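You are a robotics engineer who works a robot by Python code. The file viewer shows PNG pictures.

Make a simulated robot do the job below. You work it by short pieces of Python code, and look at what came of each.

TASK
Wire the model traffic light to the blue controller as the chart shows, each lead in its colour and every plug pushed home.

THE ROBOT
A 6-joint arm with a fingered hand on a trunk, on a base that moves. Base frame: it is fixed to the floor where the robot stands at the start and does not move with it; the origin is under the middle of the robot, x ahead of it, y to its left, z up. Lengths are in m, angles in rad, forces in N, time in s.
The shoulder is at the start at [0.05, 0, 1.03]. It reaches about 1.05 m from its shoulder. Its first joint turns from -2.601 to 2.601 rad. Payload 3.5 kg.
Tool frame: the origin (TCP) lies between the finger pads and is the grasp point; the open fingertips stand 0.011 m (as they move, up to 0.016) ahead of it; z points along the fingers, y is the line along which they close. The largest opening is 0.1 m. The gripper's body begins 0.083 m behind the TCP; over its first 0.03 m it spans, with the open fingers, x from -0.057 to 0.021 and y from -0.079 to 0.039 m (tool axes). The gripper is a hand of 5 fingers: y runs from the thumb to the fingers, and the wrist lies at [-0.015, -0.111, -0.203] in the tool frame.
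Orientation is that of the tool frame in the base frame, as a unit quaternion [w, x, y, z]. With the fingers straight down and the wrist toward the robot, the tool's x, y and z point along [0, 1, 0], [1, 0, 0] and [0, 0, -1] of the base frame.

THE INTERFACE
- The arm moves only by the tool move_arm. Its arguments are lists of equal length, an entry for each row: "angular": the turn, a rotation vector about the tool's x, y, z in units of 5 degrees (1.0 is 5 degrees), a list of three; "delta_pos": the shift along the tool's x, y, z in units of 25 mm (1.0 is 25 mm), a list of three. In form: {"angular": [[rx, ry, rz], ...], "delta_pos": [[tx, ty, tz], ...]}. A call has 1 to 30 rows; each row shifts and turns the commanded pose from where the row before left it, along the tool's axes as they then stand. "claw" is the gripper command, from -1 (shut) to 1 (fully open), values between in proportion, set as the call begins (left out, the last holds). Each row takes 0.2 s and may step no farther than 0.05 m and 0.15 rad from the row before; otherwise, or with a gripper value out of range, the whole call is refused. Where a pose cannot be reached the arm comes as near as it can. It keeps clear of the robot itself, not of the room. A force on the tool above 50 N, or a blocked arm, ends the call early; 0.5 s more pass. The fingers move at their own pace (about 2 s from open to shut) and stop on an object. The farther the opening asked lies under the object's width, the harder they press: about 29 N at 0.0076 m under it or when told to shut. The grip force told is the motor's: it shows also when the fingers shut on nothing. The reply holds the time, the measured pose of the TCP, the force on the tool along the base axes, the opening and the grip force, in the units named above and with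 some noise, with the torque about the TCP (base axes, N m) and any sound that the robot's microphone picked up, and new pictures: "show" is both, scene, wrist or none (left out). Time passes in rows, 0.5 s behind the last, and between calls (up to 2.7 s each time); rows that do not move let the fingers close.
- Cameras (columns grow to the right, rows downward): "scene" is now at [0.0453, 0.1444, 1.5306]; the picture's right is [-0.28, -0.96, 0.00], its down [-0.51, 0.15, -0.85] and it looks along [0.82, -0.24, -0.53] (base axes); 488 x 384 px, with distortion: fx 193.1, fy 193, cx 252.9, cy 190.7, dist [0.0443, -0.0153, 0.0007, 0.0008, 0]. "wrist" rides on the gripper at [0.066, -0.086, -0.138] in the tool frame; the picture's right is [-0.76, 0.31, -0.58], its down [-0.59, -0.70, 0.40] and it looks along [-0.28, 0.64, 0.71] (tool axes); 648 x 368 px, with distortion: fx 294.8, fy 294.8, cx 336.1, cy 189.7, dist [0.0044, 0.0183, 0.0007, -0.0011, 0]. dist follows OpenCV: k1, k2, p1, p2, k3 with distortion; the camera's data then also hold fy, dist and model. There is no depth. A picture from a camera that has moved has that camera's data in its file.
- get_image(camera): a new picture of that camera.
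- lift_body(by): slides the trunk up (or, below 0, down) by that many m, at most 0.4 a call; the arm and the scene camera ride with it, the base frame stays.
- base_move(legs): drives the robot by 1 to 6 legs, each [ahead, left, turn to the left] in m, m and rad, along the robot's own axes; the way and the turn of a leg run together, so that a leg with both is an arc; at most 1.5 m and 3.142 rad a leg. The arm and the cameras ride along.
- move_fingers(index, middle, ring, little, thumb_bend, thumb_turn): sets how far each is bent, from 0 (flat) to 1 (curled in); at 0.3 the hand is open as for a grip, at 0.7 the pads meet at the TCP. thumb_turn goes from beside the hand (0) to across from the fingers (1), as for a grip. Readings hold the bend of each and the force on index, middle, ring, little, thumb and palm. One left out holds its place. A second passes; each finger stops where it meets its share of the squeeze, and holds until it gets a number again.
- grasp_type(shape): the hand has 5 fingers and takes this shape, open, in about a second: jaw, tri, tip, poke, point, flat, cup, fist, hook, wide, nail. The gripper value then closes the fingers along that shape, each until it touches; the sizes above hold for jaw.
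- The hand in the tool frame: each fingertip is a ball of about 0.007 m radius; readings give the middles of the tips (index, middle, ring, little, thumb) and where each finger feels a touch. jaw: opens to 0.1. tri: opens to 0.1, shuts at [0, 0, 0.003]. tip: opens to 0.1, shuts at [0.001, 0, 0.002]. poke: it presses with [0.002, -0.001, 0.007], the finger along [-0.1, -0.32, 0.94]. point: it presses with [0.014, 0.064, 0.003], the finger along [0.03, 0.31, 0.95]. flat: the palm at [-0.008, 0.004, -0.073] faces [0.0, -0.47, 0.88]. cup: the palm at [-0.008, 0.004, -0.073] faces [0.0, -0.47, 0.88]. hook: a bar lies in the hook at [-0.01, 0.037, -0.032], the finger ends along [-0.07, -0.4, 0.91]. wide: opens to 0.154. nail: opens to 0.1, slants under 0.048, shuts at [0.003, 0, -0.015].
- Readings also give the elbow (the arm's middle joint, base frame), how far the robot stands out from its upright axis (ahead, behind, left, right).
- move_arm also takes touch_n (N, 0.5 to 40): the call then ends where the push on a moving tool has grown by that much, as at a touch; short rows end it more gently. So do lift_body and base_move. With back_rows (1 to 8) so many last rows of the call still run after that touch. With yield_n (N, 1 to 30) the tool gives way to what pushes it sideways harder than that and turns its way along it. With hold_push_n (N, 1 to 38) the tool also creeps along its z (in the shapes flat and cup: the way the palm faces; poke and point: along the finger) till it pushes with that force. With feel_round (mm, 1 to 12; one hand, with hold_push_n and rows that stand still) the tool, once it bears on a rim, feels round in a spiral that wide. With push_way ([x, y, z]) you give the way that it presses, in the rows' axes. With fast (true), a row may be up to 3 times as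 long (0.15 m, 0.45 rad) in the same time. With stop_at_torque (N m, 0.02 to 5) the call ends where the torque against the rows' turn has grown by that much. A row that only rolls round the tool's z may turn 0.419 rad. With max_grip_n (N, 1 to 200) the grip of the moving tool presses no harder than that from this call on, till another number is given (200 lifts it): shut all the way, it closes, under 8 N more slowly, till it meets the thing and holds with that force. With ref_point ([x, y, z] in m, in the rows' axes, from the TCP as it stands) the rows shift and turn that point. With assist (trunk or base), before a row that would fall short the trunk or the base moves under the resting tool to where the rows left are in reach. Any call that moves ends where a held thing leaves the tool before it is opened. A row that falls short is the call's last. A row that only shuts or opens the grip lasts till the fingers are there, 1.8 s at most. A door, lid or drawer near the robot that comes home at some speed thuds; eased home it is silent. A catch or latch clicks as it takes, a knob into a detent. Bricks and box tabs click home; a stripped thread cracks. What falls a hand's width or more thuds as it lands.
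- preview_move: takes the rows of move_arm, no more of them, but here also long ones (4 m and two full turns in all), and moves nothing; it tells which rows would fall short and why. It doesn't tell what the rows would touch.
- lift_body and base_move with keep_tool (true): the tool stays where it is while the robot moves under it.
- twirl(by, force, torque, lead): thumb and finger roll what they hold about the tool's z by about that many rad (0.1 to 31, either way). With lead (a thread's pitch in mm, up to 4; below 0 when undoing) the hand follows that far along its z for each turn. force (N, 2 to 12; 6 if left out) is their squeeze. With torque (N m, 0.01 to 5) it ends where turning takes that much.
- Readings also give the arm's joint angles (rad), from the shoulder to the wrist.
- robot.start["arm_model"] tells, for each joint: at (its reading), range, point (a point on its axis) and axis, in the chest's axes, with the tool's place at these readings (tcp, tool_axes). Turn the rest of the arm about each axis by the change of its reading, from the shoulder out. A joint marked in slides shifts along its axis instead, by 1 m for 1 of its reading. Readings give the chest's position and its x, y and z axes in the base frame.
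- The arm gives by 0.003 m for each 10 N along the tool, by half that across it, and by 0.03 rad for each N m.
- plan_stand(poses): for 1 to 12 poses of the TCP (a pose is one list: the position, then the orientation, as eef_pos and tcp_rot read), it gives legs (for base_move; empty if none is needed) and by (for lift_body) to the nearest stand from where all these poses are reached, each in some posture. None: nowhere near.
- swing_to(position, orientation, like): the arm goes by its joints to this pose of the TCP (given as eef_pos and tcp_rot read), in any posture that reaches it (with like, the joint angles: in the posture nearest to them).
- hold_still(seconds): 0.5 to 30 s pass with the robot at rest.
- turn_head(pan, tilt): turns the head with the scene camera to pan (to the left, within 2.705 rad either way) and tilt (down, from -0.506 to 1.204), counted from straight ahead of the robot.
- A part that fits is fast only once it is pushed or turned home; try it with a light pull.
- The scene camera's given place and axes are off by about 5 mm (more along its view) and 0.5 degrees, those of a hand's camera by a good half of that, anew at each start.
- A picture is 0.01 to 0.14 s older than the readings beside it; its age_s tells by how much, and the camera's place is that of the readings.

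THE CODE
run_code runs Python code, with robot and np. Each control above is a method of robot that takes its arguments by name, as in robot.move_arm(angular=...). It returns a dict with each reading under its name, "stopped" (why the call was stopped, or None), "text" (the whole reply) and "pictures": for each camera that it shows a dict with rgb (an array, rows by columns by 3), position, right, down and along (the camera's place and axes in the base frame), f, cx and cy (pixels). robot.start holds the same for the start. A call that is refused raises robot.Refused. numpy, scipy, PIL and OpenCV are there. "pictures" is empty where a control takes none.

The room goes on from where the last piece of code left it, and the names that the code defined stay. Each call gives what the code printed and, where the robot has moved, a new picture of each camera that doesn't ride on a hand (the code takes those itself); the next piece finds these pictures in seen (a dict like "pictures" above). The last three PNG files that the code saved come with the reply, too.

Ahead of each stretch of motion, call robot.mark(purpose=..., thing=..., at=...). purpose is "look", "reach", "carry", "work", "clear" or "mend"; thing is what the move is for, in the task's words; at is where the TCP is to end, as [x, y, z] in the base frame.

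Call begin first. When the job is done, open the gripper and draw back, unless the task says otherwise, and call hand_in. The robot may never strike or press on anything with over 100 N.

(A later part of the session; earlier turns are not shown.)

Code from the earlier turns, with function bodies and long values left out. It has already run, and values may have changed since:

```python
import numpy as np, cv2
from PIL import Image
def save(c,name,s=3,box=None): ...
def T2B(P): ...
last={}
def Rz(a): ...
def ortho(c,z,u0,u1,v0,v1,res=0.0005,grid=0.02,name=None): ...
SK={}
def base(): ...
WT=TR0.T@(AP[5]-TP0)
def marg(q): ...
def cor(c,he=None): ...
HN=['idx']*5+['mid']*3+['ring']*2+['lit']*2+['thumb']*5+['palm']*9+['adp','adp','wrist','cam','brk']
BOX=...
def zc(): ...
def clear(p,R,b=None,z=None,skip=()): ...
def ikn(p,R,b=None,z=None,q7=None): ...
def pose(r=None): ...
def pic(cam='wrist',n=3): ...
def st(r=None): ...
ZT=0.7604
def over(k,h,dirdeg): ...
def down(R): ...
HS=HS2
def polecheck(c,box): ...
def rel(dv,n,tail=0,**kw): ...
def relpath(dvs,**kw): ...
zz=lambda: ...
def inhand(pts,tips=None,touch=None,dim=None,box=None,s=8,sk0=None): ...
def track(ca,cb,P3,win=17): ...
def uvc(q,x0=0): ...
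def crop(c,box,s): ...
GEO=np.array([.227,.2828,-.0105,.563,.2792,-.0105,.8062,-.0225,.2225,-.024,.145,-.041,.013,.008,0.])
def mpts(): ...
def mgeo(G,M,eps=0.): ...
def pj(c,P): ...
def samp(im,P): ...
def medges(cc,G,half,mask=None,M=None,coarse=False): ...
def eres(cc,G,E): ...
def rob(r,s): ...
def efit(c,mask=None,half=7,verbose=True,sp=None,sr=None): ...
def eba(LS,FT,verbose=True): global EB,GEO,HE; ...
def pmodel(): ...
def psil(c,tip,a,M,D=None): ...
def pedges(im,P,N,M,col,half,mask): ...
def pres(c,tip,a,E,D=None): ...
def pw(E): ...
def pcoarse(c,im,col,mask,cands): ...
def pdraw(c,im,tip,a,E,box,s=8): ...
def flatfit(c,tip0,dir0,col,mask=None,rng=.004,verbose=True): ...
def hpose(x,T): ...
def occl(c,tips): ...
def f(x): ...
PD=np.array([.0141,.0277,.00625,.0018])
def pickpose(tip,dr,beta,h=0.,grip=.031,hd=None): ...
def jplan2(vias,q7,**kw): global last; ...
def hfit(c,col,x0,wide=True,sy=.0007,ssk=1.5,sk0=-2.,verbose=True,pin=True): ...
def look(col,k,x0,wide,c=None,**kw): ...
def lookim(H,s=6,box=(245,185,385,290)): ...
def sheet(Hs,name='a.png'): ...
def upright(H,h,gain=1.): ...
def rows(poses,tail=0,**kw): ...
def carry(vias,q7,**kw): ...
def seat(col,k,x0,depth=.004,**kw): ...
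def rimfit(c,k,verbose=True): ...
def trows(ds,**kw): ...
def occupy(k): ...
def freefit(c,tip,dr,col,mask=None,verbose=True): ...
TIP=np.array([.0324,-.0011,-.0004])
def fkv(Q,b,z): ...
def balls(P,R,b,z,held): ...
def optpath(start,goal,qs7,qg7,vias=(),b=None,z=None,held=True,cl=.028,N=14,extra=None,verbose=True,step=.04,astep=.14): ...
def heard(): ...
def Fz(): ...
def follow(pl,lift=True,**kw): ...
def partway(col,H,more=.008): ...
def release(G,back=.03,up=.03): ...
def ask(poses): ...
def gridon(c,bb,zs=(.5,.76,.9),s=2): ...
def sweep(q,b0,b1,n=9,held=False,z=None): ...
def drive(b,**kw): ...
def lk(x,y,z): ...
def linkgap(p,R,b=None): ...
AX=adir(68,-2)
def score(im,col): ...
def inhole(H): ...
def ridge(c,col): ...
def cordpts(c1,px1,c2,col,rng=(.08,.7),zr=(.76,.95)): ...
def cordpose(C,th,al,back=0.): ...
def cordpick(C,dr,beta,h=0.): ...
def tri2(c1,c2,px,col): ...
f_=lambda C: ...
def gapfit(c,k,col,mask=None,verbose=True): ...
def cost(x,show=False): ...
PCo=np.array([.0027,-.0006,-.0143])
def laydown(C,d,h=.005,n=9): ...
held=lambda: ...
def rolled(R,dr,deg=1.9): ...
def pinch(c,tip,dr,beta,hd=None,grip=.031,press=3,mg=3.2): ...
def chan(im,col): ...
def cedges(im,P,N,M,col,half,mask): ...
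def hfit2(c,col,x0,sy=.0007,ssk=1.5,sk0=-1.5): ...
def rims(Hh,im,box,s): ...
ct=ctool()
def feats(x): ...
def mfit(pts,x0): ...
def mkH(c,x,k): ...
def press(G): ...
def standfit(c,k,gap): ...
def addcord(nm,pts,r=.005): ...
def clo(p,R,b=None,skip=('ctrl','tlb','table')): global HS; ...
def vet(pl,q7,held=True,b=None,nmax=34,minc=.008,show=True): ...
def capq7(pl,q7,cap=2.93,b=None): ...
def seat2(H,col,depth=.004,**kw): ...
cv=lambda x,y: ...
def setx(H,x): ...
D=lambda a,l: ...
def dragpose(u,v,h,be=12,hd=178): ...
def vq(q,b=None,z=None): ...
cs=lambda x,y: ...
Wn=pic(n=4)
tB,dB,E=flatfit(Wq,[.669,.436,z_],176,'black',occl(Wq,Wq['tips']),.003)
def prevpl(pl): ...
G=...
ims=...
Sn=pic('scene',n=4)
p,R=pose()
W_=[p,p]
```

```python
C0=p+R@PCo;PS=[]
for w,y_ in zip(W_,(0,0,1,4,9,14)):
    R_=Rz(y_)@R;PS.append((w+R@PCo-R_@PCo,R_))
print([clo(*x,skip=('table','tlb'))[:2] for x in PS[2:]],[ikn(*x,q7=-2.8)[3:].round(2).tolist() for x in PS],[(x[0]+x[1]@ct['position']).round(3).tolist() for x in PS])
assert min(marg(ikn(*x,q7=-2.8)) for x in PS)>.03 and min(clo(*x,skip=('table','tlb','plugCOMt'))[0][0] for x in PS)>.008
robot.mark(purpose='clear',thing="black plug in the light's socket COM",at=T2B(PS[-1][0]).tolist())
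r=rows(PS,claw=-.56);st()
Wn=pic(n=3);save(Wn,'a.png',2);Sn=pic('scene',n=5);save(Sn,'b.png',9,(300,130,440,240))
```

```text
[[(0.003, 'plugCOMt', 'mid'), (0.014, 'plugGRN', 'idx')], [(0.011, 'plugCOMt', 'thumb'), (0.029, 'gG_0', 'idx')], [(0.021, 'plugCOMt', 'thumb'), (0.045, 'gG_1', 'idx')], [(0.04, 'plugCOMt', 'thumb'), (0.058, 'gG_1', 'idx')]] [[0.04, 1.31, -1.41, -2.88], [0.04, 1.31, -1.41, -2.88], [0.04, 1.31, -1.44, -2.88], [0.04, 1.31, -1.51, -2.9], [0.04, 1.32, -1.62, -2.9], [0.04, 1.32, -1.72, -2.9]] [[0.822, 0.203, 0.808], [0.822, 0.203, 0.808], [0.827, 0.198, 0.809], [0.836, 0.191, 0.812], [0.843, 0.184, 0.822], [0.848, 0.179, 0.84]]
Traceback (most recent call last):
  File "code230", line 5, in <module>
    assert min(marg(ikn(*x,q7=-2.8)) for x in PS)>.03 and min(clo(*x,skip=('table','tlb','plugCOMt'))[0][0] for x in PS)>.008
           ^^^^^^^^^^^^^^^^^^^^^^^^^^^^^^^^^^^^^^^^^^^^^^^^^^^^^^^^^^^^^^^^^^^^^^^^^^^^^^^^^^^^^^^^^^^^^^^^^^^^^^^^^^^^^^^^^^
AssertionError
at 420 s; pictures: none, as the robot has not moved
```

```python
ms=[round(marg(ikn(*x,q7=-2.8)),3) for x in PS];cs_=[clo(*x,skip=('table','tlb','plugCOMt'))[0] for x in PS];print(ms,cs_)
if min(ms)>.03 and min(c_[0] for c_ in cs_[2:])>.008:
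    robot.mark(purpose='clear',thing="black plug in the light's socket COM",at=T2B(PS[-1][0]).tolist())
    r=rows(PS,claw=-.56);st()
    Wn=pic(n=3);save(Wn,'a.png',2);Sn=pic('scene',n=5);save(Sn,'b.png',9,(300,130,440,240))
```

```text
[np.float64(0.124), np.float64(0.124), np.float64(0.118), np.float64(0.105), np.float64(0.097), np.float64(0.106)] [(0.008, 'plugGRN', 'idx'), (0.008, 'plugGRN', 'idx'), (0.014, 'plugGRN', 'idx'), (0.029, 'gG_0', 'idx'), (0.045, 'gG_1', 'idx'), (0.058, 'gG_1', 'idx')]
stop None t 422.3 p [0.6845 0.2282 0.8633] rd [ 1.  -0.3 -0.8] F [-0.4  0.9  0.1] w 0.0221 gf 0.1 ff [0.0, 0.0, 0.0, 0.0, 0.0, 0.1] q [0.284, 1.662, 0.0, 0.035, 1.328, -1.723, -2.902]
at 422 s; pictures: scene, a.png, b.png
```

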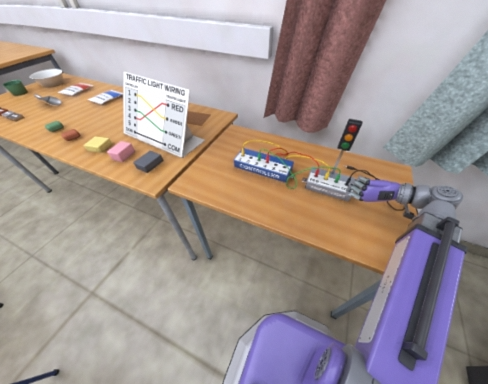

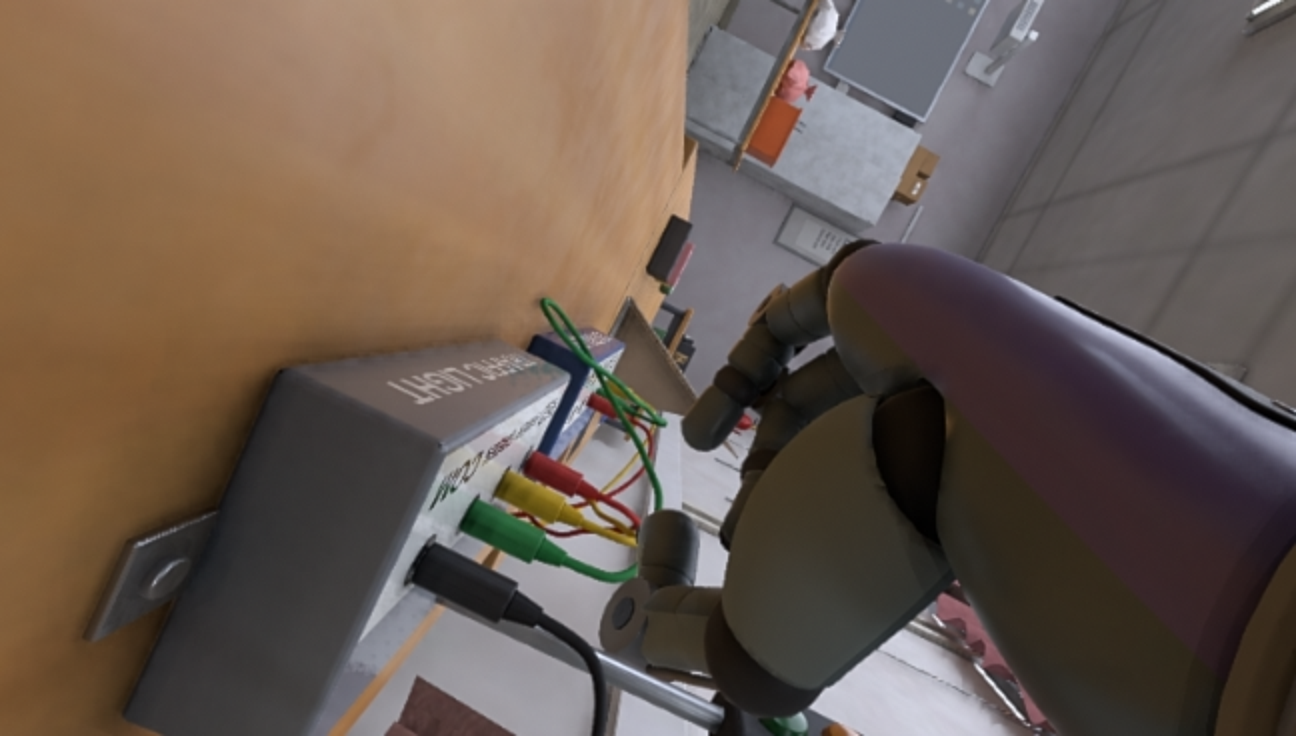

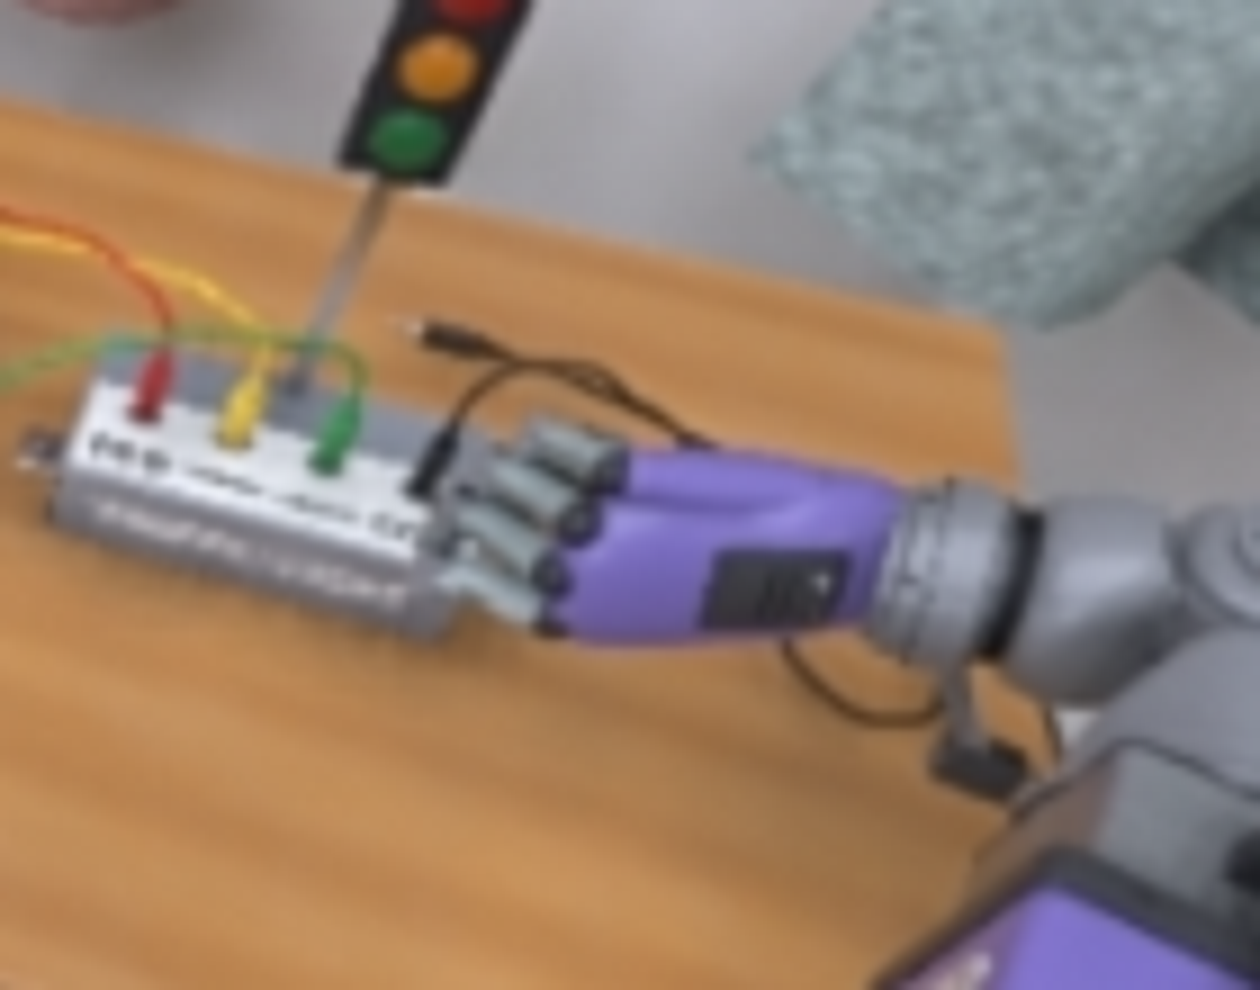

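```python
Wq=efit(Wn)
cpk=cordpts(Wq,[(272,311),(290,322),(299,340),(300,364)],Sn,'black',zr=(.77,.92))
cpg=cordpts(Wq,[(271.5,150),(280,165),(300,185),(315,197),(331,211),(313,210),(325,232),(329,250),(305,288)],Sn,'green',zr=(.755,.92))
save(Wq,'a.png',8,(250,135,370,260))
```

```text
efit n 248 inl 0.86 med 0.12 tcp shift [-0.4 -0.1 -1.4] rot [-1.4 -2.  -1.9]
[272 311] [[0.78, 0.219, 0.844], [0.734, 0.247, 0.845], [0.696, 0.27, 0.846], [0.682, 0.279, 0.847], [0.64, 0.305, 0.848], [0.624, 0.315, 0.848], [0.569, 0.348, 0.85], [0.53, 0.372, 0.851], [0.454, 0.419, 0.854], [0.258, 0.54, 0.86]]
[290 322] [[0.78, 0.22, 0.849], [0.732, 0.249, 0.854], [0.719, 0.258, 0.855], [0.682, 0.281, 0.859], [0.659, 0.295, 0.862], [0.589, 0.339, 0.869], [0.521, 0.381, 0.877], [0.34, 0.494, 0.896], [0.31, 0.512, 0.899], [0.273, 0.535, 0.903]]
[299 340] [[0.735, 0.253, 0.86], [0.685, 0.287, 0.869], [0.664, 0.301, 0.872], [0.64, 0.317, 0.876], [0.622, 0.329, 0.879], [0.567, 0.366, 0.888], [0.465, 0.434, 0.905], [0.452, 0.443, 0.908], [0.428, 0.459, 0.912], [0.387, 0.487, 0.918]]
[300 364] [[0.75, 0.252, 0.862], [0.738, 0.26, 0.865], [0.725, 0.27, 0.867], [0.711, 0.281, 0.87], [0.684, 0.301, 0.876], [0.652, 0.325, 0.883], [0.625, 0.345, 0.888], [0.609, 0.358, 0.892], [0.524, 0.422, 0.91], [0.502, 0.438, 0.914]]
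[272. 150.] [[0.48, 0.211, 0.763]]
[280 165] [[0.689, 0.197, 0.815], [0.497, 0.221, 0.783], [0.458, 0.226, 0.777]]
[300 185] [[0.523, 0.228, 0.817], [0.48, 0.235, 0.814], [0.466, 0.237, 0.813]]
[315 197] [[0.719, 0.199, 0.84], [0.49, 0.238, 0.837], [0.46, 0.244, 0.837], [0.317, 0.268, 0.836], [0.258, 0.278, 0.835]]
[331 211] [[0.575, 0.229, 0.858], [0.546, 0.235, 0.859], [0.517, 0.24, 0.861], [0.452, 0.253, 0.865], [0.425, 0.258, 0.867], [0.37, 0.268, 0.87], [0.346, 0.273, 0.871], [0.319, 0.278, 0.873]]
[313 210] [[0.544, 0.242, 0.842], [0.506, 0.251, 0.842], [0.421, 0.269, 0.842], [0.336, 0.287, 0.843], [0.31, 0.293, 0.843]]
[325 232] [[0.635, 0.234, 0.857], [0.582, 0.248, 0.861], [0.545, 0.258, 0.864], [0.412, 0.293, 0.874], [0.392, 0.299, 0.875]]
[329 250] [[0.637, 0.244, 0.866], [0.572, 0.265, 0.873], [0.555, 0.27, 0.875]]
[305 288] [[0.638, 0.278, 0.862], [0.618, 0.288, 0.864]]
at 422 s; pictures: a.png
```

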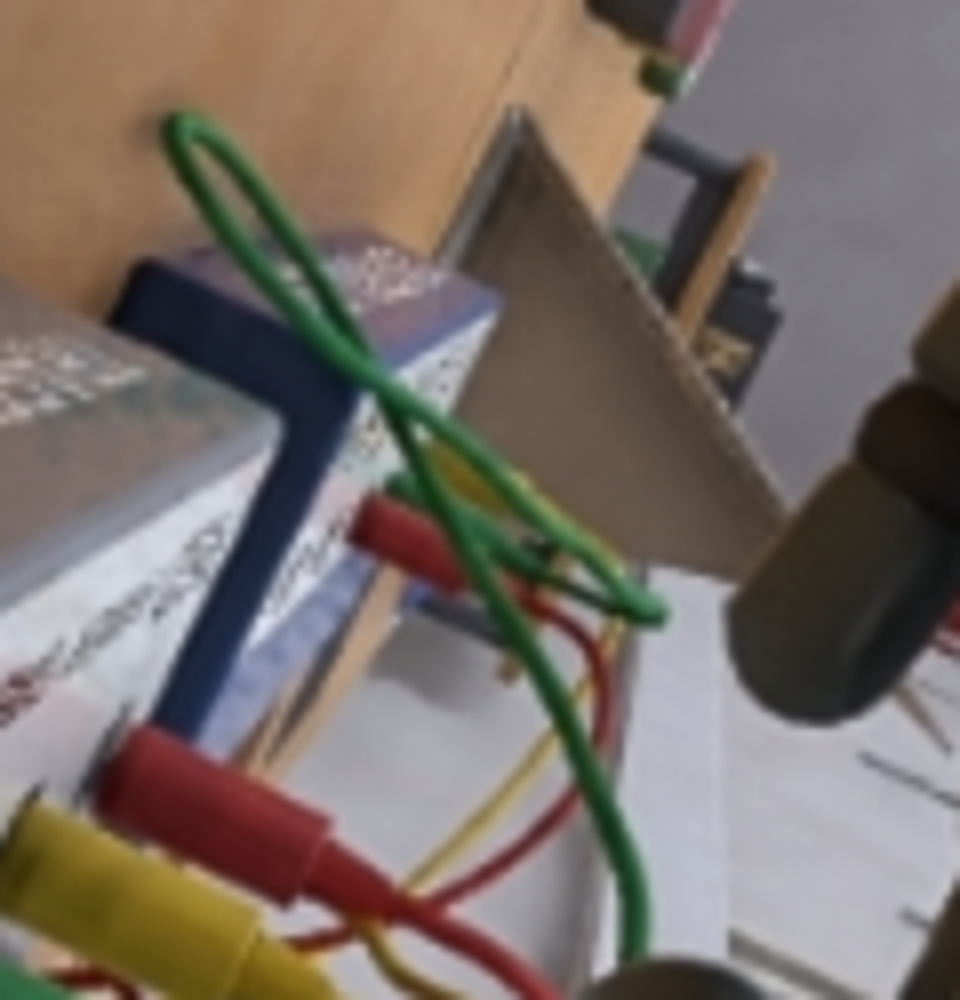

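```python
addcord('kT_',[(.6823,.2775,.84),(.686,.29,.872),(.70,.32,.878),(.76,.35,.85),(.83,.33,.79)])
pP,RP=pickpose(tB,dB,23.5,.10);qg=ikn(pP,RP);print(qg.round(2),clear(pP,RP)[:3],clo(*pickpose(tB,dB,23.5,0),skip=('table',))[:4])
vs=[vq([.3,1.82,0,.06,1.05,-1.1,-1.9]),vq([.2,1.86,0,.12,.65,-1.1,-.8])]
pl1=optpath(pose(),(pP,RP),last['joint angles'][6],qg[6],vias=vs,held=False,cl=.03,verbose=2);ok=vet(pl1,last['joint angles'][6],False,nmax=24,minc=.02);prevpl(pl1)
```

```text
[ 0.05  1.79  0.    0.18  0.35 -1.12  0.12] [(0.025, 'head', 'cam'), (0.025, 'kT_2', 'thumb'), (0.054, 'kT_1', 'thumb')] [(-0.028, 'kT_2', 'adp'), (-0.011, 'kT_3', 'adp'), (0.019, 'kT_1', 'cam'), (0.034, 'head', 'cam')]
opt rows 21 margin 0.07 clear [('tlb', 0.052, 0), ('head', 0.025, 21), ('gG_1', 0.06, 0), ('plugCOMt', 0.045, 1), ('kT_0', 0.034, 2), ('kT_1', 0.03, 3), ('kT_2', 0.025, 21), ('kT_3', 0.05, 3)]
   [0.685 0.228 0.863] [-0.02  0.08 -1.  ] [0.89 0.17 0.94] [ 0.29  1.66  0.04  1.33 -1.72 -2.9 ]
   [0.719 0.26  0.879] [-0.02 -0.   -1.  ] [0.92 0.17 0.96] [ 0.33  1.7   0.05  1.31 -1.62 -2.74]
   [0.742 0.284 0.892] [-0.07 -0.08 -0.99] [0.91 0.15 0.98] [ 0.33  1.74  0.03  1.27 -1.41 -2.55]
   [0.75  0.297 0.902] [-0.15 -0.16 -0.97] [0.89 0.14 1.  ] [ 0.29  1.78  0.02  1.16 -1.21 -2.28]
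   [0.755 0.31  0.912] [-0.28 -0.27 -0.92] [0.87 0.14 1.02] [ 0.25  1.83  0.02  1.   -1.09 -1.93]
   [0.756 0.327 0.918] [-0.44 -0.36 -0.82] [0.85 0.16 1.04] [ 0.21  1.87  0.04  0.83 -1.04 -1.56]
   [0.754 0.349 0.921] [-0.61 -0.4  -0.69] [0.84 0.19 1.06] [ 0.18  1.89  0.07  0.68 -1.04 -1.2 ]
   [0.748 0.377 0.92 ] [-0.76 -0.39 -0.53] [0.83 0.23 1.08] [ 0.14  1.89  0.11  0.56 -1.07 -0.86]
   [0.739 0.408 0.912] [-0.88 -0.32 -0.34] [0.82 0.27 1.08] [ 0.12  1.87  0.15  0.48 -1.1  -0.56]
   [0.725 0.432 0.892] [-0.97 -0.19 -0.16] [0.81 0.31 1.07] [ 0.1   1.84  0.18  0.42 -1.11 -0.26]
   [0.704 0.438 0.862] [-1.   -0.01 -0.01] [0.79 0.32 1.04] [ 0.06  1.8   0.18  0.36 -1.12  0.04]
vet True rows 21 margin 0.07 jump 0.19 bad []
every row is in reach
fingertips at the last pose, as now bent (base frame): [[1.552, -0.289, 0.865], [1.54, -0.322, 0.877], [1.547, -0.338, 0.88], [1.555, -0.347, 0.883], [1.524, -0.314, 0.866]]
at 422 s; pictures: scene
```

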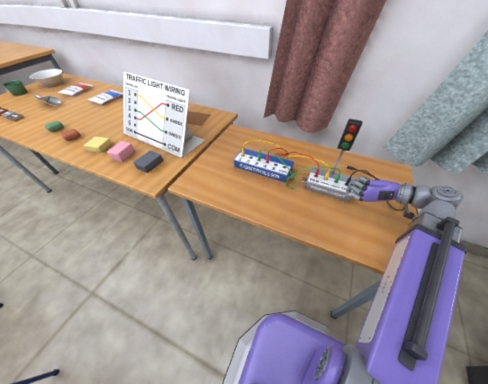

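```python
import inspect
np.set_printoptions(suppress=True,linewidth=200)
for k,v in BOX.items(): print(k,np.round(v[0],3),np.round(v[1],3))
print({k:np.round(v,4) for k,v in SK.items()})
print(tB,dB,pP,AX,TIP,WT,PD,GEO,PCo)
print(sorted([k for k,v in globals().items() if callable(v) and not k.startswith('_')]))
```

```text
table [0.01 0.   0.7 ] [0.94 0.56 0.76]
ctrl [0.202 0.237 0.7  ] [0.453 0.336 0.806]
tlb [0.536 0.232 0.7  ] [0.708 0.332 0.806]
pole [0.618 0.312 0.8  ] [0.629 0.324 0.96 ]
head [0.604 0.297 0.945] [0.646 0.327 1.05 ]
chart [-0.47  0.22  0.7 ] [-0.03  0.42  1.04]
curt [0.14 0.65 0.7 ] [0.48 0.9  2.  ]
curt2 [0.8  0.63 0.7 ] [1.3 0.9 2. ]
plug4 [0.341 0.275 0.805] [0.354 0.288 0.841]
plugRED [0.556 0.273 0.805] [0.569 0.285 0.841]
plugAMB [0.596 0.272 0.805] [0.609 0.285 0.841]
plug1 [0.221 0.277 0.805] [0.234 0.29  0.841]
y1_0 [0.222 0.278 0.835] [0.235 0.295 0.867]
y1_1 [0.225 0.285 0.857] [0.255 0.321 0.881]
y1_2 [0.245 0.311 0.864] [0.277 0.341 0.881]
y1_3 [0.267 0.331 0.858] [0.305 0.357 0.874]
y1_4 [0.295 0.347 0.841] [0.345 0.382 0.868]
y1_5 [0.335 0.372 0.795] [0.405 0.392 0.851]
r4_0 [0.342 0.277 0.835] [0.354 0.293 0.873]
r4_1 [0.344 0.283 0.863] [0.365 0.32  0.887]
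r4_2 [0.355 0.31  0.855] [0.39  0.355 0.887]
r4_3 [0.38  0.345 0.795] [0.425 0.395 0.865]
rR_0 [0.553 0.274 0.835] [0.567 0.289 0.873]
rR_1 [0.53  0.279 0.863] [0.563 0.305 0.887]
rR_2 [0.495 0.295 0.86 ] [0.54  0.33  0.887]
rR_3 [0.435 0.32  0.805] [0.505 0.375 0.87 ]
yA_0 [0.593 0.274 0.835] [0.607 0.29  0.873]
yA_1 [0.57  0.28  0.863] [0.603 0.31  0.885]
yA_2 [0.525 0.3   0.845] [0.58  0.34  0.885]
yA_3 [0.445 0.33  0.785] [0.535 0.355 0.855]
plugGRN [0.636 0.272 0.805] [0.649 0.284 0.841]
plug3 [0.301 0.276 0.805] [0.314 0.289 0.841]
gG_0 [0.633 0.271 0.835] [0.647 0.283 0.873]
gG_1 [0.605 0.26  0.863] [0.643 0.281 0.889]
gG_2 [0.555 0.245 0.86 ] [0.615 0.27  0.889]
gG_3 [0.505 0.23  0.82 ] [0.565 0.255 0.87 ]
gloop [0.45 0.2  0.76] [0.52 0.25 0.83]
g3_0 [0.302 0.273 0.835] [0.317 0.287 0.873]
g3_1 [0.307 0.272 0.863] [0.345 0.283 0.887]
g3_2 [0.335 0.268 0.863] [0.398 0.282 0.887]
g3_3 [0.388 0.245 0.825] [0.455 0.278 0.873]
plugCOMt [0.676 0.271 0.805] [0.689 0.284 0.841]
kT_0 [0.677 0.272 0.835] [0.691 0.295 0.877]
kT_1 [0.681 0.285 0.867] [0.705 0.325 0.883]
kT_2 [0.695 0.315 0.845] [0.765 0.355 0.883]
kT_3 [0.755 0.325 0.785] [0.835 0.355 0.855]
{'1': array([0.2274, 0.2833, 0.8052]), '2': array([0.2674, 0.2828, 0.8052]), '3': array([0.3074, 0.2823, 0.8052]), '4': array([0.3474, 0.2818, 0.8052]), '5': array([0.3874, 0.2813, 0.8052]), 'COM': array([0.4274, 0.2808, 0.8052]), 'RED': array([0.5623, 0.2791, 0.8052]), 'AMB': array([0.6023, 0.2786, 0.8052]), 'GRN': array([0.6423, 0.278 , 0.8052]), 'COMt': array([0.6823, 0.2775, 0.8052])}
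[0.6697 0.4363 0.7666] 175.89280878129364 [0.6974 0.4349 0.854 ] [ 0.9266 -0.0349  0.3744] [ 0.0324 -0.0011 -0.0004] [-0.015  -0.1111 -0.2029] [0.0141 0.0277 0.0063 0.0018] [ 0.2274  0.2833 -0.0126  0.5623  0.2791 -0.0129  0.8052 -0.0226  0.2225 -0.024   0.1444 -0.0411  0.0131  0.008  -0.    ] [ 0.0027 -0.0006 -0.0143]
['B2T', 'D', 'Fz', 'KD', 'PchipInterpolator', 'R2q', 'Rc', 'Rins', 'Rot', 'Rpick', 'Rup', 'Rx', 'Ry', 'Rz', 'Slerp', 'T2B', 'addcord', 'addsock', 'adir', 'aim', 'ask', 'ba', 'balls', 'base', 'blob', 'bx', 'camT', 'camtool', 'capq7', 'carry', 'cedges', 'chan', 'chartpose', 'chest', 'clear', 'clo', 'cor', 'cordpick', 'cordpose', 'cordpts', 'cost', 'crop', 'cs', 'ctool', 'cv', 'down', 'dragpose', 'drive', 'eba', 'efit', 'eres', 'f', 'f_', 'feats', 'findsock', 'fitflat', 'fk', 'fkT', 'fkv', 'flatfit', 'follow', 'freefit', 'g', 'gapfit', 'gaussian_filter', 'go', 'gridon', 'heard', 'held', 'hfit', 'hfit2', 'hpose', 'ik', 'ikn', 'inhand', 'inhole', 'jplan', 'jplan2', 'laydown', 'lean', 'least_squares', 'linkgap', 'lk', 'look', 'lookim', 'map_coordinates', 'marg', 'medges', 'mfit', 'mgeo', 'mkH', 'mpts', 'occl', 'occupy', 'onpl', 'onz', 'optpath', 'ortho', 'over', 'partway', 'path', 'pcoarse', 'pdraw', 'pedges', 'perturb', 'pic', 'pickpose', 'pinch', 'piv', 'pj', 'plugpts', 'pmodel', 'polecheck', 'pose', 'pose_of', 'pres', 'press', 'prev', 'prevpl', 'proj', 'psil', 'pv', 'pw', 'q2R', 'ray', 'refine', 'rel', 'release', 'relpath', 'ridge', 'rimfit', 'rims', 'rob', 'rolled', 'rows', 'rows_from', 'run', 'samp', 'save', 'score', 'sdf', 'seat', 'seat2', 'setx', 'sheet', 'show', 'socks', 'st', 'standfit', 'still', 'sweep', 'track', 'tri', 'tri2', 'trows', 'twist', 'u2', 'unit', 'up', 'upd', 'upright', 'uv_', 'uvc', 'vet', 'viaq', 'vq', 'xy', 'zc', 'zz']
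at 422 s; pictures: none, as the robot has not moved
```

```python
W0=cor(pic(n=3));save(W0,'w0.png',2)
S0=pic('scene',3);save(S0,'s0.png',2)
for p,R in list(zip(*pl1))[::2]: print(p.round(3),(p+R@WT).round(3),R[:,2].round(2))
print(vet(pl1,last['joint angles'][6] if 'joint angles' in last else -2.902,held=False))
print(last.keys())
```

```text
[0.685 0.228 0.863] [0.894 0.167 0.941] [-0.65  0.69 -0.31]
[0.719 0.26  0.879] [0.916 0.168 0.961] [-0.52  0.77 -0.37]
[0.742 0.284 0.892] [0.913 0.152 0.978] [-0.32  0.85 -0.42]
[0.75  0.297 0.902] [0.889 0.138 0.996] [-0.14  0.85 -0.51]
[0.755 0.31  0.912] [0.869 0.14  1.021] [-0.02  0.78 -0.63]
[0.756 0.327 0.918] [0.853 0.158 1.044] [ 0.03  0.65 -0.76]
[0.754 0.349 0.921] [0.84  0.188 1.064] [ 0.02  0.51 -0.86]
[0.748 0.377 0.92 ] [0.829 0.227 1.078] [-0.03  0.36 -0.93]
[0.739 0.408 0.912] [0.821 0.271 1.08 ] [-0.13  0.22 -0.97]
[0.725 0.432 0.892] [0.81  0.305 1.066] [-0.25  0.11 -0.96]
[0.704 0.438 0.862] [0.791 0.318 1.041] [-0.37  0.04 -0.93]
vet True rows 21 margin 0.07 jump 0.19 bad []
True
dict_keys(['stopped', 'text', 't', 'eef_pos', 'tcp_rot', 'wrist_force', 'ft_torque', 'gripper_width', 'gripper_force', 'shape', 'bend', 'finger forces', 'fingertips', 'joint angles', 'elbow', "joints allow a turn about the tool's z of", 'trunk travel left (down, up)', 'robot x, y, heading', 'stands out', 'chest position', 'chest axes', 'head pan, tilt', 'pictures'])
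at 422 s; pictures: w0.png, s0.png
```

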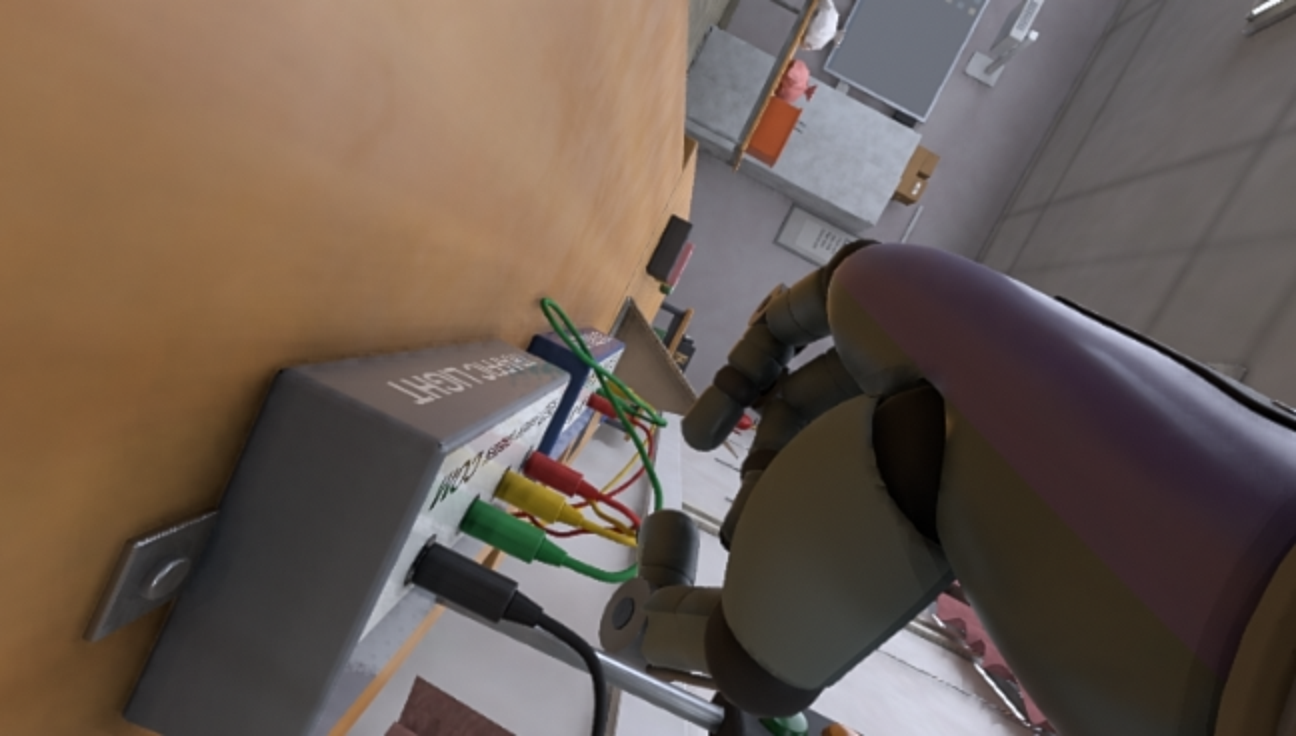

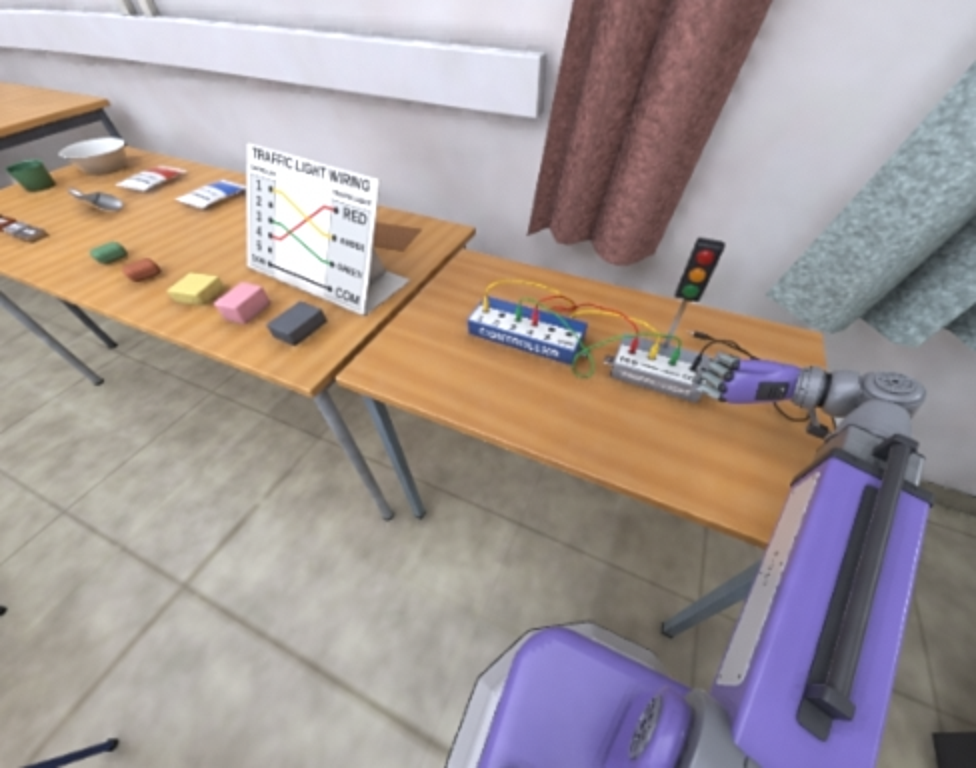

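```python
robot.mark(purpose='reach',thing='free plug of the black lead',at=T2B(pP).tolist())
r=follow(pl1,lift=False,claw=-.56);st()
Wh=cor(pic(n=3));save(Wh,'wh.png',2)
tB2,dB2,E=flatfit(Wh,tB,dB,'k' if 'k' in getattr(chan,'__code__').co_consts else 'black',occl(Wh,Wh['tips']))
print(tB2,dB2)
```

```text
stop None t 427.0 p [0.6969 0.4358 0.8506] rd [-1.   0.2  1.5] F [ 0.4 -0.1  0.5] w 0.0221 gf 0.2 ff [0.1, 0.0, 0.0, 0.1, 0.0, 0.0] q [0.051, 1.785, 0.0, 0.18, 0.346, -1.115, 0.112]
flat tip [0.6684 0.4377 0.7666] dir 177.3 n [22 10  0  7  3] mean res [0.06, -0.0, None, 0.98, 0.97]
[0.6684 0.4377 0.7666] 177.3216147587014
at 427 s; pictures: scene, wh.png
```

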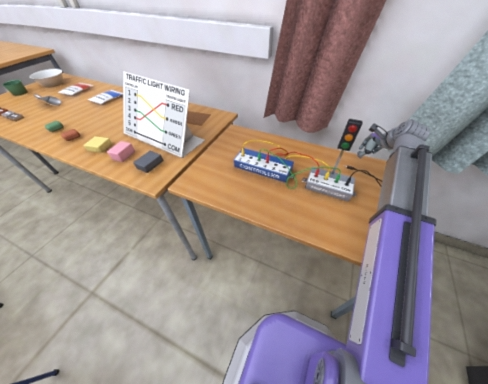

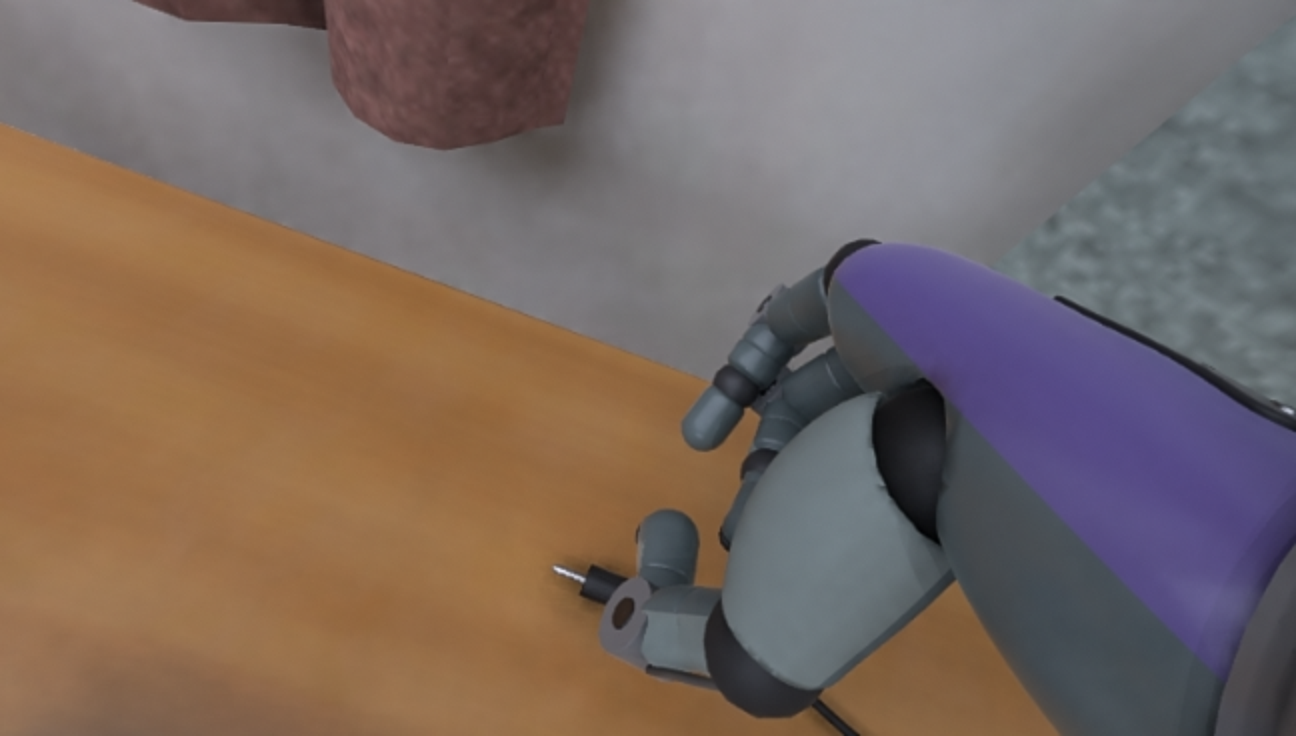

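```python
S1=pic('scene',5);save(S1,'s1.png',8,(290,100,420,230))
save(S0,'s0.png',8,(310,140,440,240))
```

```text
at 427 s; pictures: s1.png, s0.png
```

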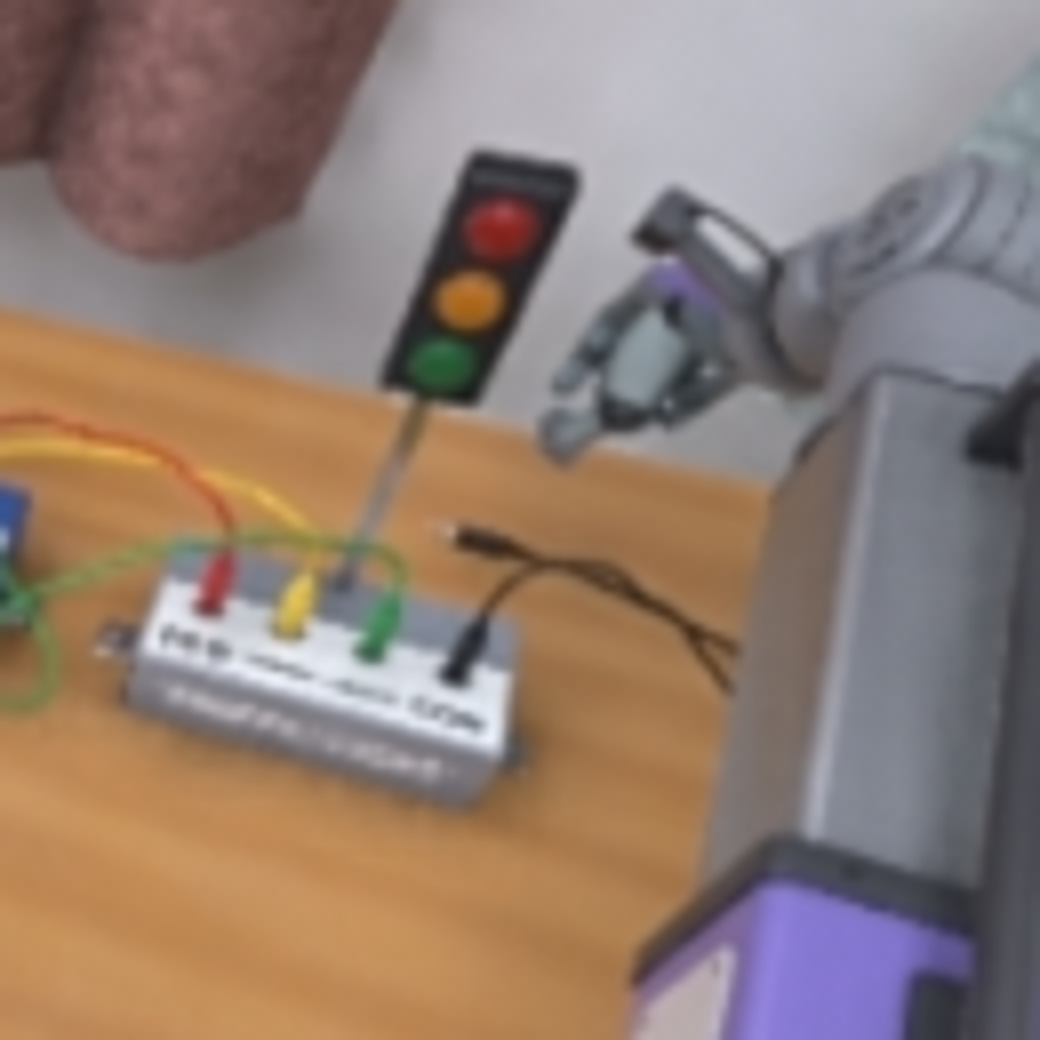

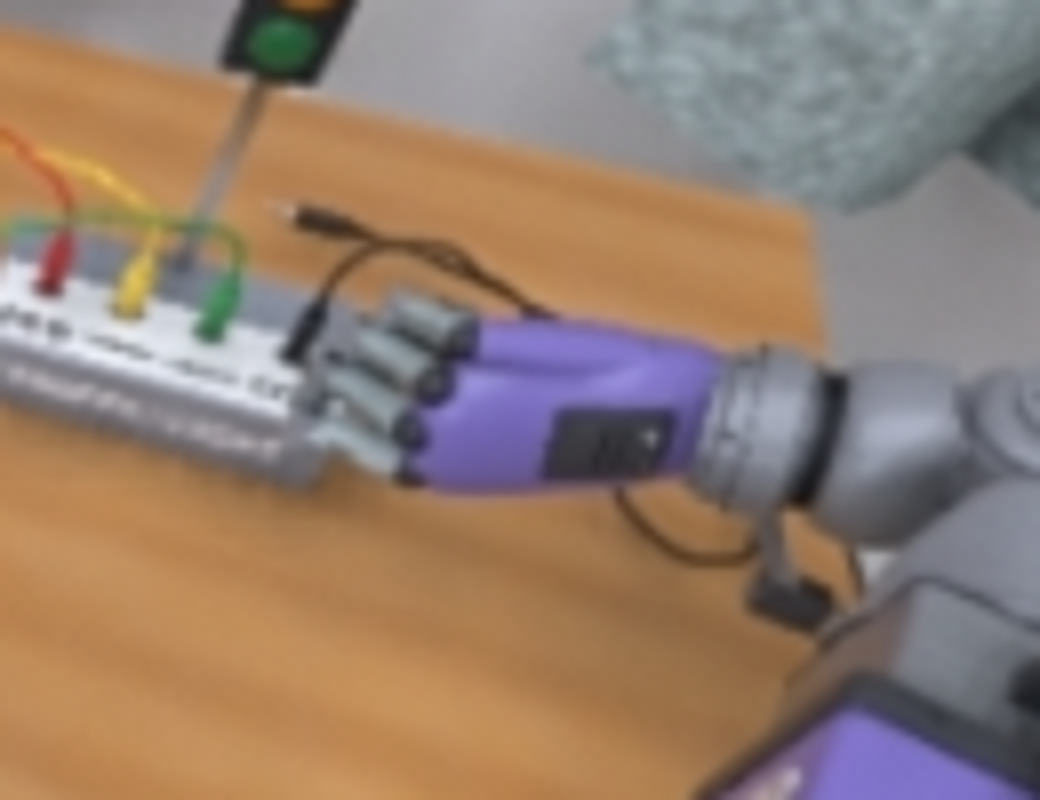

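```python
tB,dB=tB2,dB2
for h in(.1,.06,.03,.014,0):
    p,R=pickpose(tB,dB,23.5,h);print(h,p.round(3),(p+R@WT).round(3),clo(p,R,skip=('table',))[:5],ikn(p,R,base(),None,.1).round(2))
print(HN)
p,R=pickpose(tB,dB,23.5,0)
for n_,s_ in zip(HN,HS): print(n_,(p+R@s_[:3]).round(3),s_[3])
```

```text
0.1 [0.696 0.437 0.854] [0.786 0.322 1.034] [(0.025, 'kT_2', 'thumb'), (0.026, 'head', 'cam'), (0.054, 'kT_1', 'thumb'), (0.058, 'kT_3', 'thumb'), (0.064, 'pole', 'cam')] [ 0.06  1.79  0.    0.18  0.36 -1.13  0.09]
0.06 [0.696 0.437 0.814] [0.786 0.322 0.994] [(0.015, 'kT_2', 'adp'), (0.026, 'head', 'cam'), (0.041, 'kT_3', 'adp'), (0.045, 'pole', 'cam'), (0.053, 'kT_1', 'thumb')] [ 0.06  1.73  0.    0.18  0.38 -1.07  0.06]
0.03 [0.696 0.437 0.784] [0.786 0.322 0.964] [(-0.007, 'kT_2', 'adp'), (0.014, 'kT_3', 'adp'), (0.026, 'head', 'cam'), (0.042, 'kT_1', 'adp'), (0.043, 'pole', 'cam')] [ 0.06  1.68  0.    0.17  0.39 -1.03  0.04]
0.014 [0.696 0.437 0.768] [0.786 0.322 0.948] [(-0.014, 'kT_2', 'adp'), (0.001, 'kT_3', 'adp'), (0.029, 'head', 'cam'), (0.032, 'kT_1', 'cam'), (0.043, 'pole', 'cam')] [ 0.06  1.66  0.    0.17  0.39 -1.01  0.03]
0 [0.696 0.437 0.754] [0.786 0.322 0.934] [(-0.027, 'kT_2', 'adp'), (-0.008, 'kT_3', 'adp'), (0.02, 'kT_1', 'cam'), (0.036, 'head', 'cam'), (0.043, 'pole', 'cam')] [ 0.06  1.63  0.    0.17  0.4  -0.99  0.02]
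['idx', 'idx', 'idx', 'idx', 'idx', 'mid', 'mid', 'mid', 'ring', 'ring', 'lit', 'lit', 'thumb', 'thumb', 'thumb', 'thumb', 'thumb', 'palm', 'palm', 'palm', 'palm', 'palm', 'palm', 'palm', 'palm', 'palm', 'adp', 'adp', 'wrist', 'cam', 'brk']
idx [0.7   0.449 0.769] 0.0075
idx [0.704 0.464 0.779] 0.008
idx [0.709 0.48  0.793] 0.009
idx [0.713 0.47  0.809] 0.01
idx [0.718 0.458 0.827] 0.014
mid [0.721 0.463 0.78 ] 0.009
mid [0.718 0.439 0.775] 0.008
mid [0.715 0.426 0.776] 0.007
ring [0.737 0.459 0.775] 0.009
ring [0.733 0.435 0.774] 0.008
lit [0.756 0.452 0.777] 0.009
lit [0.748 0.435 0.775] 0.008
thumb [0.699 0.423 0.769] 0.008
thumb [0.7   0.397 0.775] 0.011
thumb [0.709 0.392 0.796] 0.012
thumb [0.72  0.398 0.817] 0.018
thumb [0.73  0.4   0.837] 0.022
palm [0.729 0.448 0.833] 0.022
palm [0.736 0.423 0.851] 0.022
palm [0.739 0.4   0.86 ] 0.022
palm [0.746 0.447 0.825] 0.022
palm [0.753 0.422 0.844] 0.022
palm [0.756 0.399 0.853] 0.022
palm [0.764 0.446 0.818] 0.022
palm [0.77  0.422 0.836] 0.022
palm [0.773 0.398 0.845] 0.022
adp [0.759 0.379 0.867] 0.035
adp [0.77  0.354 0.895] 0.04
wrist [0.786 0.322 0.934] 0.054
cam [0.686 0.345 0.914] 0.018
brk [0.715 0.351 0.908] 0.014
at 427 s; pictures: none, as the robot has not moved
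```

```python
def startpose(t,d,h=.014):
    p,R=pickpose(t,d,23.5,0);R2=rolled(R,d);return p+R@PCo-R2@PCo+[0,0,h],R2
pS,RS=startpose(tB,dB)
for th in(65,78,90):
    p,R=over('COM',.016,th);q=ikn(p,R,base(),None,-.3);print(th,p.round(3),(p+R@WT).round(3),q.round(2),round(marg(q),3),clear(p,R)[:7])
    p,R=over('COM',-.014,th);q=ikn(p,R,base(),None,-.3);print('   ',q.round(2),round(marg(q),3),clo(p,R,skip=())[:7])
```

```text
65 [0.433 0.292 0.851] [0.456 0.078 0.937] [-0.63  1.66  0.    0.02 -0.8  -0.54 -0.47] 0.115 [(-0.014, 'g3_3', 'thumb'), (-0.01, 'g3_2', 'mid'), (0.006, 'r4_1', 'idx'), (0.014, 'r4_0', 'idx'), (0.015, 'gloop', 'thumb'), (0.022, 'plug4', 'idx'), (0.022, 'r4_2', 'idx')]
    [-0.63  1.6   0.    0.02 -0.88 -0.5  -0.38] 0.106 [(-0.018, 'g3_3', 'mid'), (-0.009, 'gloop', 'thumb'), (-0.004, 'g3_2', 'ring'), (0.01, 'ctrl', 'thumb'), (0.01, 'plug4', 'idx'), (0.01, 'r4_0', 'idx'), (0.022, 'r4_2', 'ring')]
78 [0.43  0.293 0.851] [0.501 0.09  0.937] [-0.54  1.66  0.    0.01 -0.19 -0.38 -1.1 ] 0.04 [(-0.011, 'g3_3', 'idx'), (-0.009, 'g3_2', 'mid'), (0.015, 'r4_1', 'idx'), (0.017, 'gloop', 'thumb'), (0.02, 'r4_0', 'idx'), (0.026, 'plug4', 'idx'), (0.027, 'g3_1', 'idx')]
    [-0.54  1.6   0.    0.01 -0.23 -0.32 -1.07] 0.03 [(-0.016, 'g3_3', 'mid'), (-0.009, 'gloop', 'thumb'), (-0.003, 'g3_2', 'ring'), (0.01, 'ctrl', 'thumb'), (0.015, 'plug4', 'idx'), (0.015, 'r4_0', 'idx'), (0.025, 'gG_3', 'thumb')]
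90 [0.428 0.293 0.851] [0.539 0.109 0.937] [-0.45  1.66  0.    0.01  0.53 -0.43 -1.86] 0.034 [(-0.017, 'g3_3', 'idx'), (-0.006, 'g3_2', 'mid'), (0.022, 'gG_3', 'thumb'), (0.022, 'gloop', 'thumb'), (0.025, 'r4_1', 'idx'), (0.026, 'rR_2', 'thumb'), (0.029, 'r4_0', 'idx')]
    [-0.45  1.6   0.    0.01  0.61 -0.38 -1.94] 0.025 [(-0.02, 'g3_3', 'mid'), (-0.009, 'gloop', 'thumb'), (-0.002, 'g3_2', 'ring'), (0.01, 'ctrl', 'thumb'), (0.019, 'gG_3', 'thumb'), (0.024, 'plug4', 'idx'), (0.025, 'r4_0', 'idx')]
at 427 s; pictures: none, as the robot has not moved
```

```python
print(base(),zc(),last['trunk travel left (down, up)'])
for b in [(0.751,-0.44,90.2),(0.65,-0.44,90.2),(0.6,-0.45,90.2),(0.55,-0.46,90.2),(0.5,-0.46,90.2)]:
    q=ikn(pS,RS,b,None,0);print(b,'pick',q.round(2),round(marg(q),3),[x for x in clo(*pickpose(tB,dB,23.5,0),b=b) if x[2]=='link'][:2])
    for th in(70,80,90):
        p,R=over('COM',-.014,th);q=ikn(p,R,b,None,-1.);print('    ',th,q.round(2),round(marg(q),3))
```

```text
[ 0.7513 -0.376  90.2409] 0.8919 [-0.387, 0.323]
(0.751, -0.44, 90.2) pick [ 0.05  1.64  0.    0.23  0.4  -0.96  0.02] 0.509 []
     70 [-0.53  1.6   0.    0.07 -0.57 -0.37 -0.71] 0.339
     80 [-0.46  1.6   0.    0.06  0.11 -0.31 -1.42] 0.306
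     90 [-0.4   1.6   0.    0.06  0.71 -0.41 -2.05] 0.316
(0.65, -0.44, 90.2) pick [ 0.19  1.64  0.    0.24  0.49 -1.02 -0.13] 0.45 [(0.074, 'plugCOMt', 'link')]
     70 [-0.35  1.6   0.    0.02 -0.09 -0.31 -1.21] 0.121
     80 [-0.28  1.6   0.    0.02  0.59 -0.38 -1.92] 0.12
     90 [-0.21  1.6   0.    0.03  0.95 -0.55 -2.32] 0.162
(0.6, -0.45, 90.2) pick [ 0.26  1.64  0.    0.26  0.53 -1.05 -0.2 ] 0.346 [(0.07, 'plugCOMt', 'link')]
     70 [-0.25  1.6   0.    0.02  0.22 -0.32 -1.53] 0.093
     80 [-0.18  1.6   0.    0.02  0.78 -0.44 -2.12] 0.11
     90 [-0.12  1.6   0.    0.03  1.04 -0.63 -2.41] 0.169
(0.55, -0.46, 90.2) pick [ 0.32  1.64  0.    0.29  0.56 -1.08 -0.26] 0.229 [(0.042, 'kT_0', 'link'), (0.067, 'plugCOMt', 'link')]
     70 [-0.15  1.6   0.    0.02  0.5  -0.36 -1.82] 0.091
     80 [-0.08  1.6   0.    0.03  0.91 -0.52 -2.27] 0.126
     90 [-0.02  1.6   0.    0.04  1.1  -0.72 -2.49] 0.202
(0.5, -0.46, 90.2) pick [ 0.38  1.64  0.    0.3   0.59 -1.11 -0.32] 0.144 [(0.038, 'kT_0', 'link'), (0.064, 'plugCOMt', 'link')]
     70 [-0.05  1.6   0.    0.01  0.7  -0.41 -2.04] 0.065
     80 [ 0.02  1.6   0.    0.02  1.   -0.6  -2.38] 0.117
     90 [ 0.08  1.6   0.    0.04  1.14 -0.8  -2.55] 0.208
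at 427 s; pictures: none, as the robot has not moved
```

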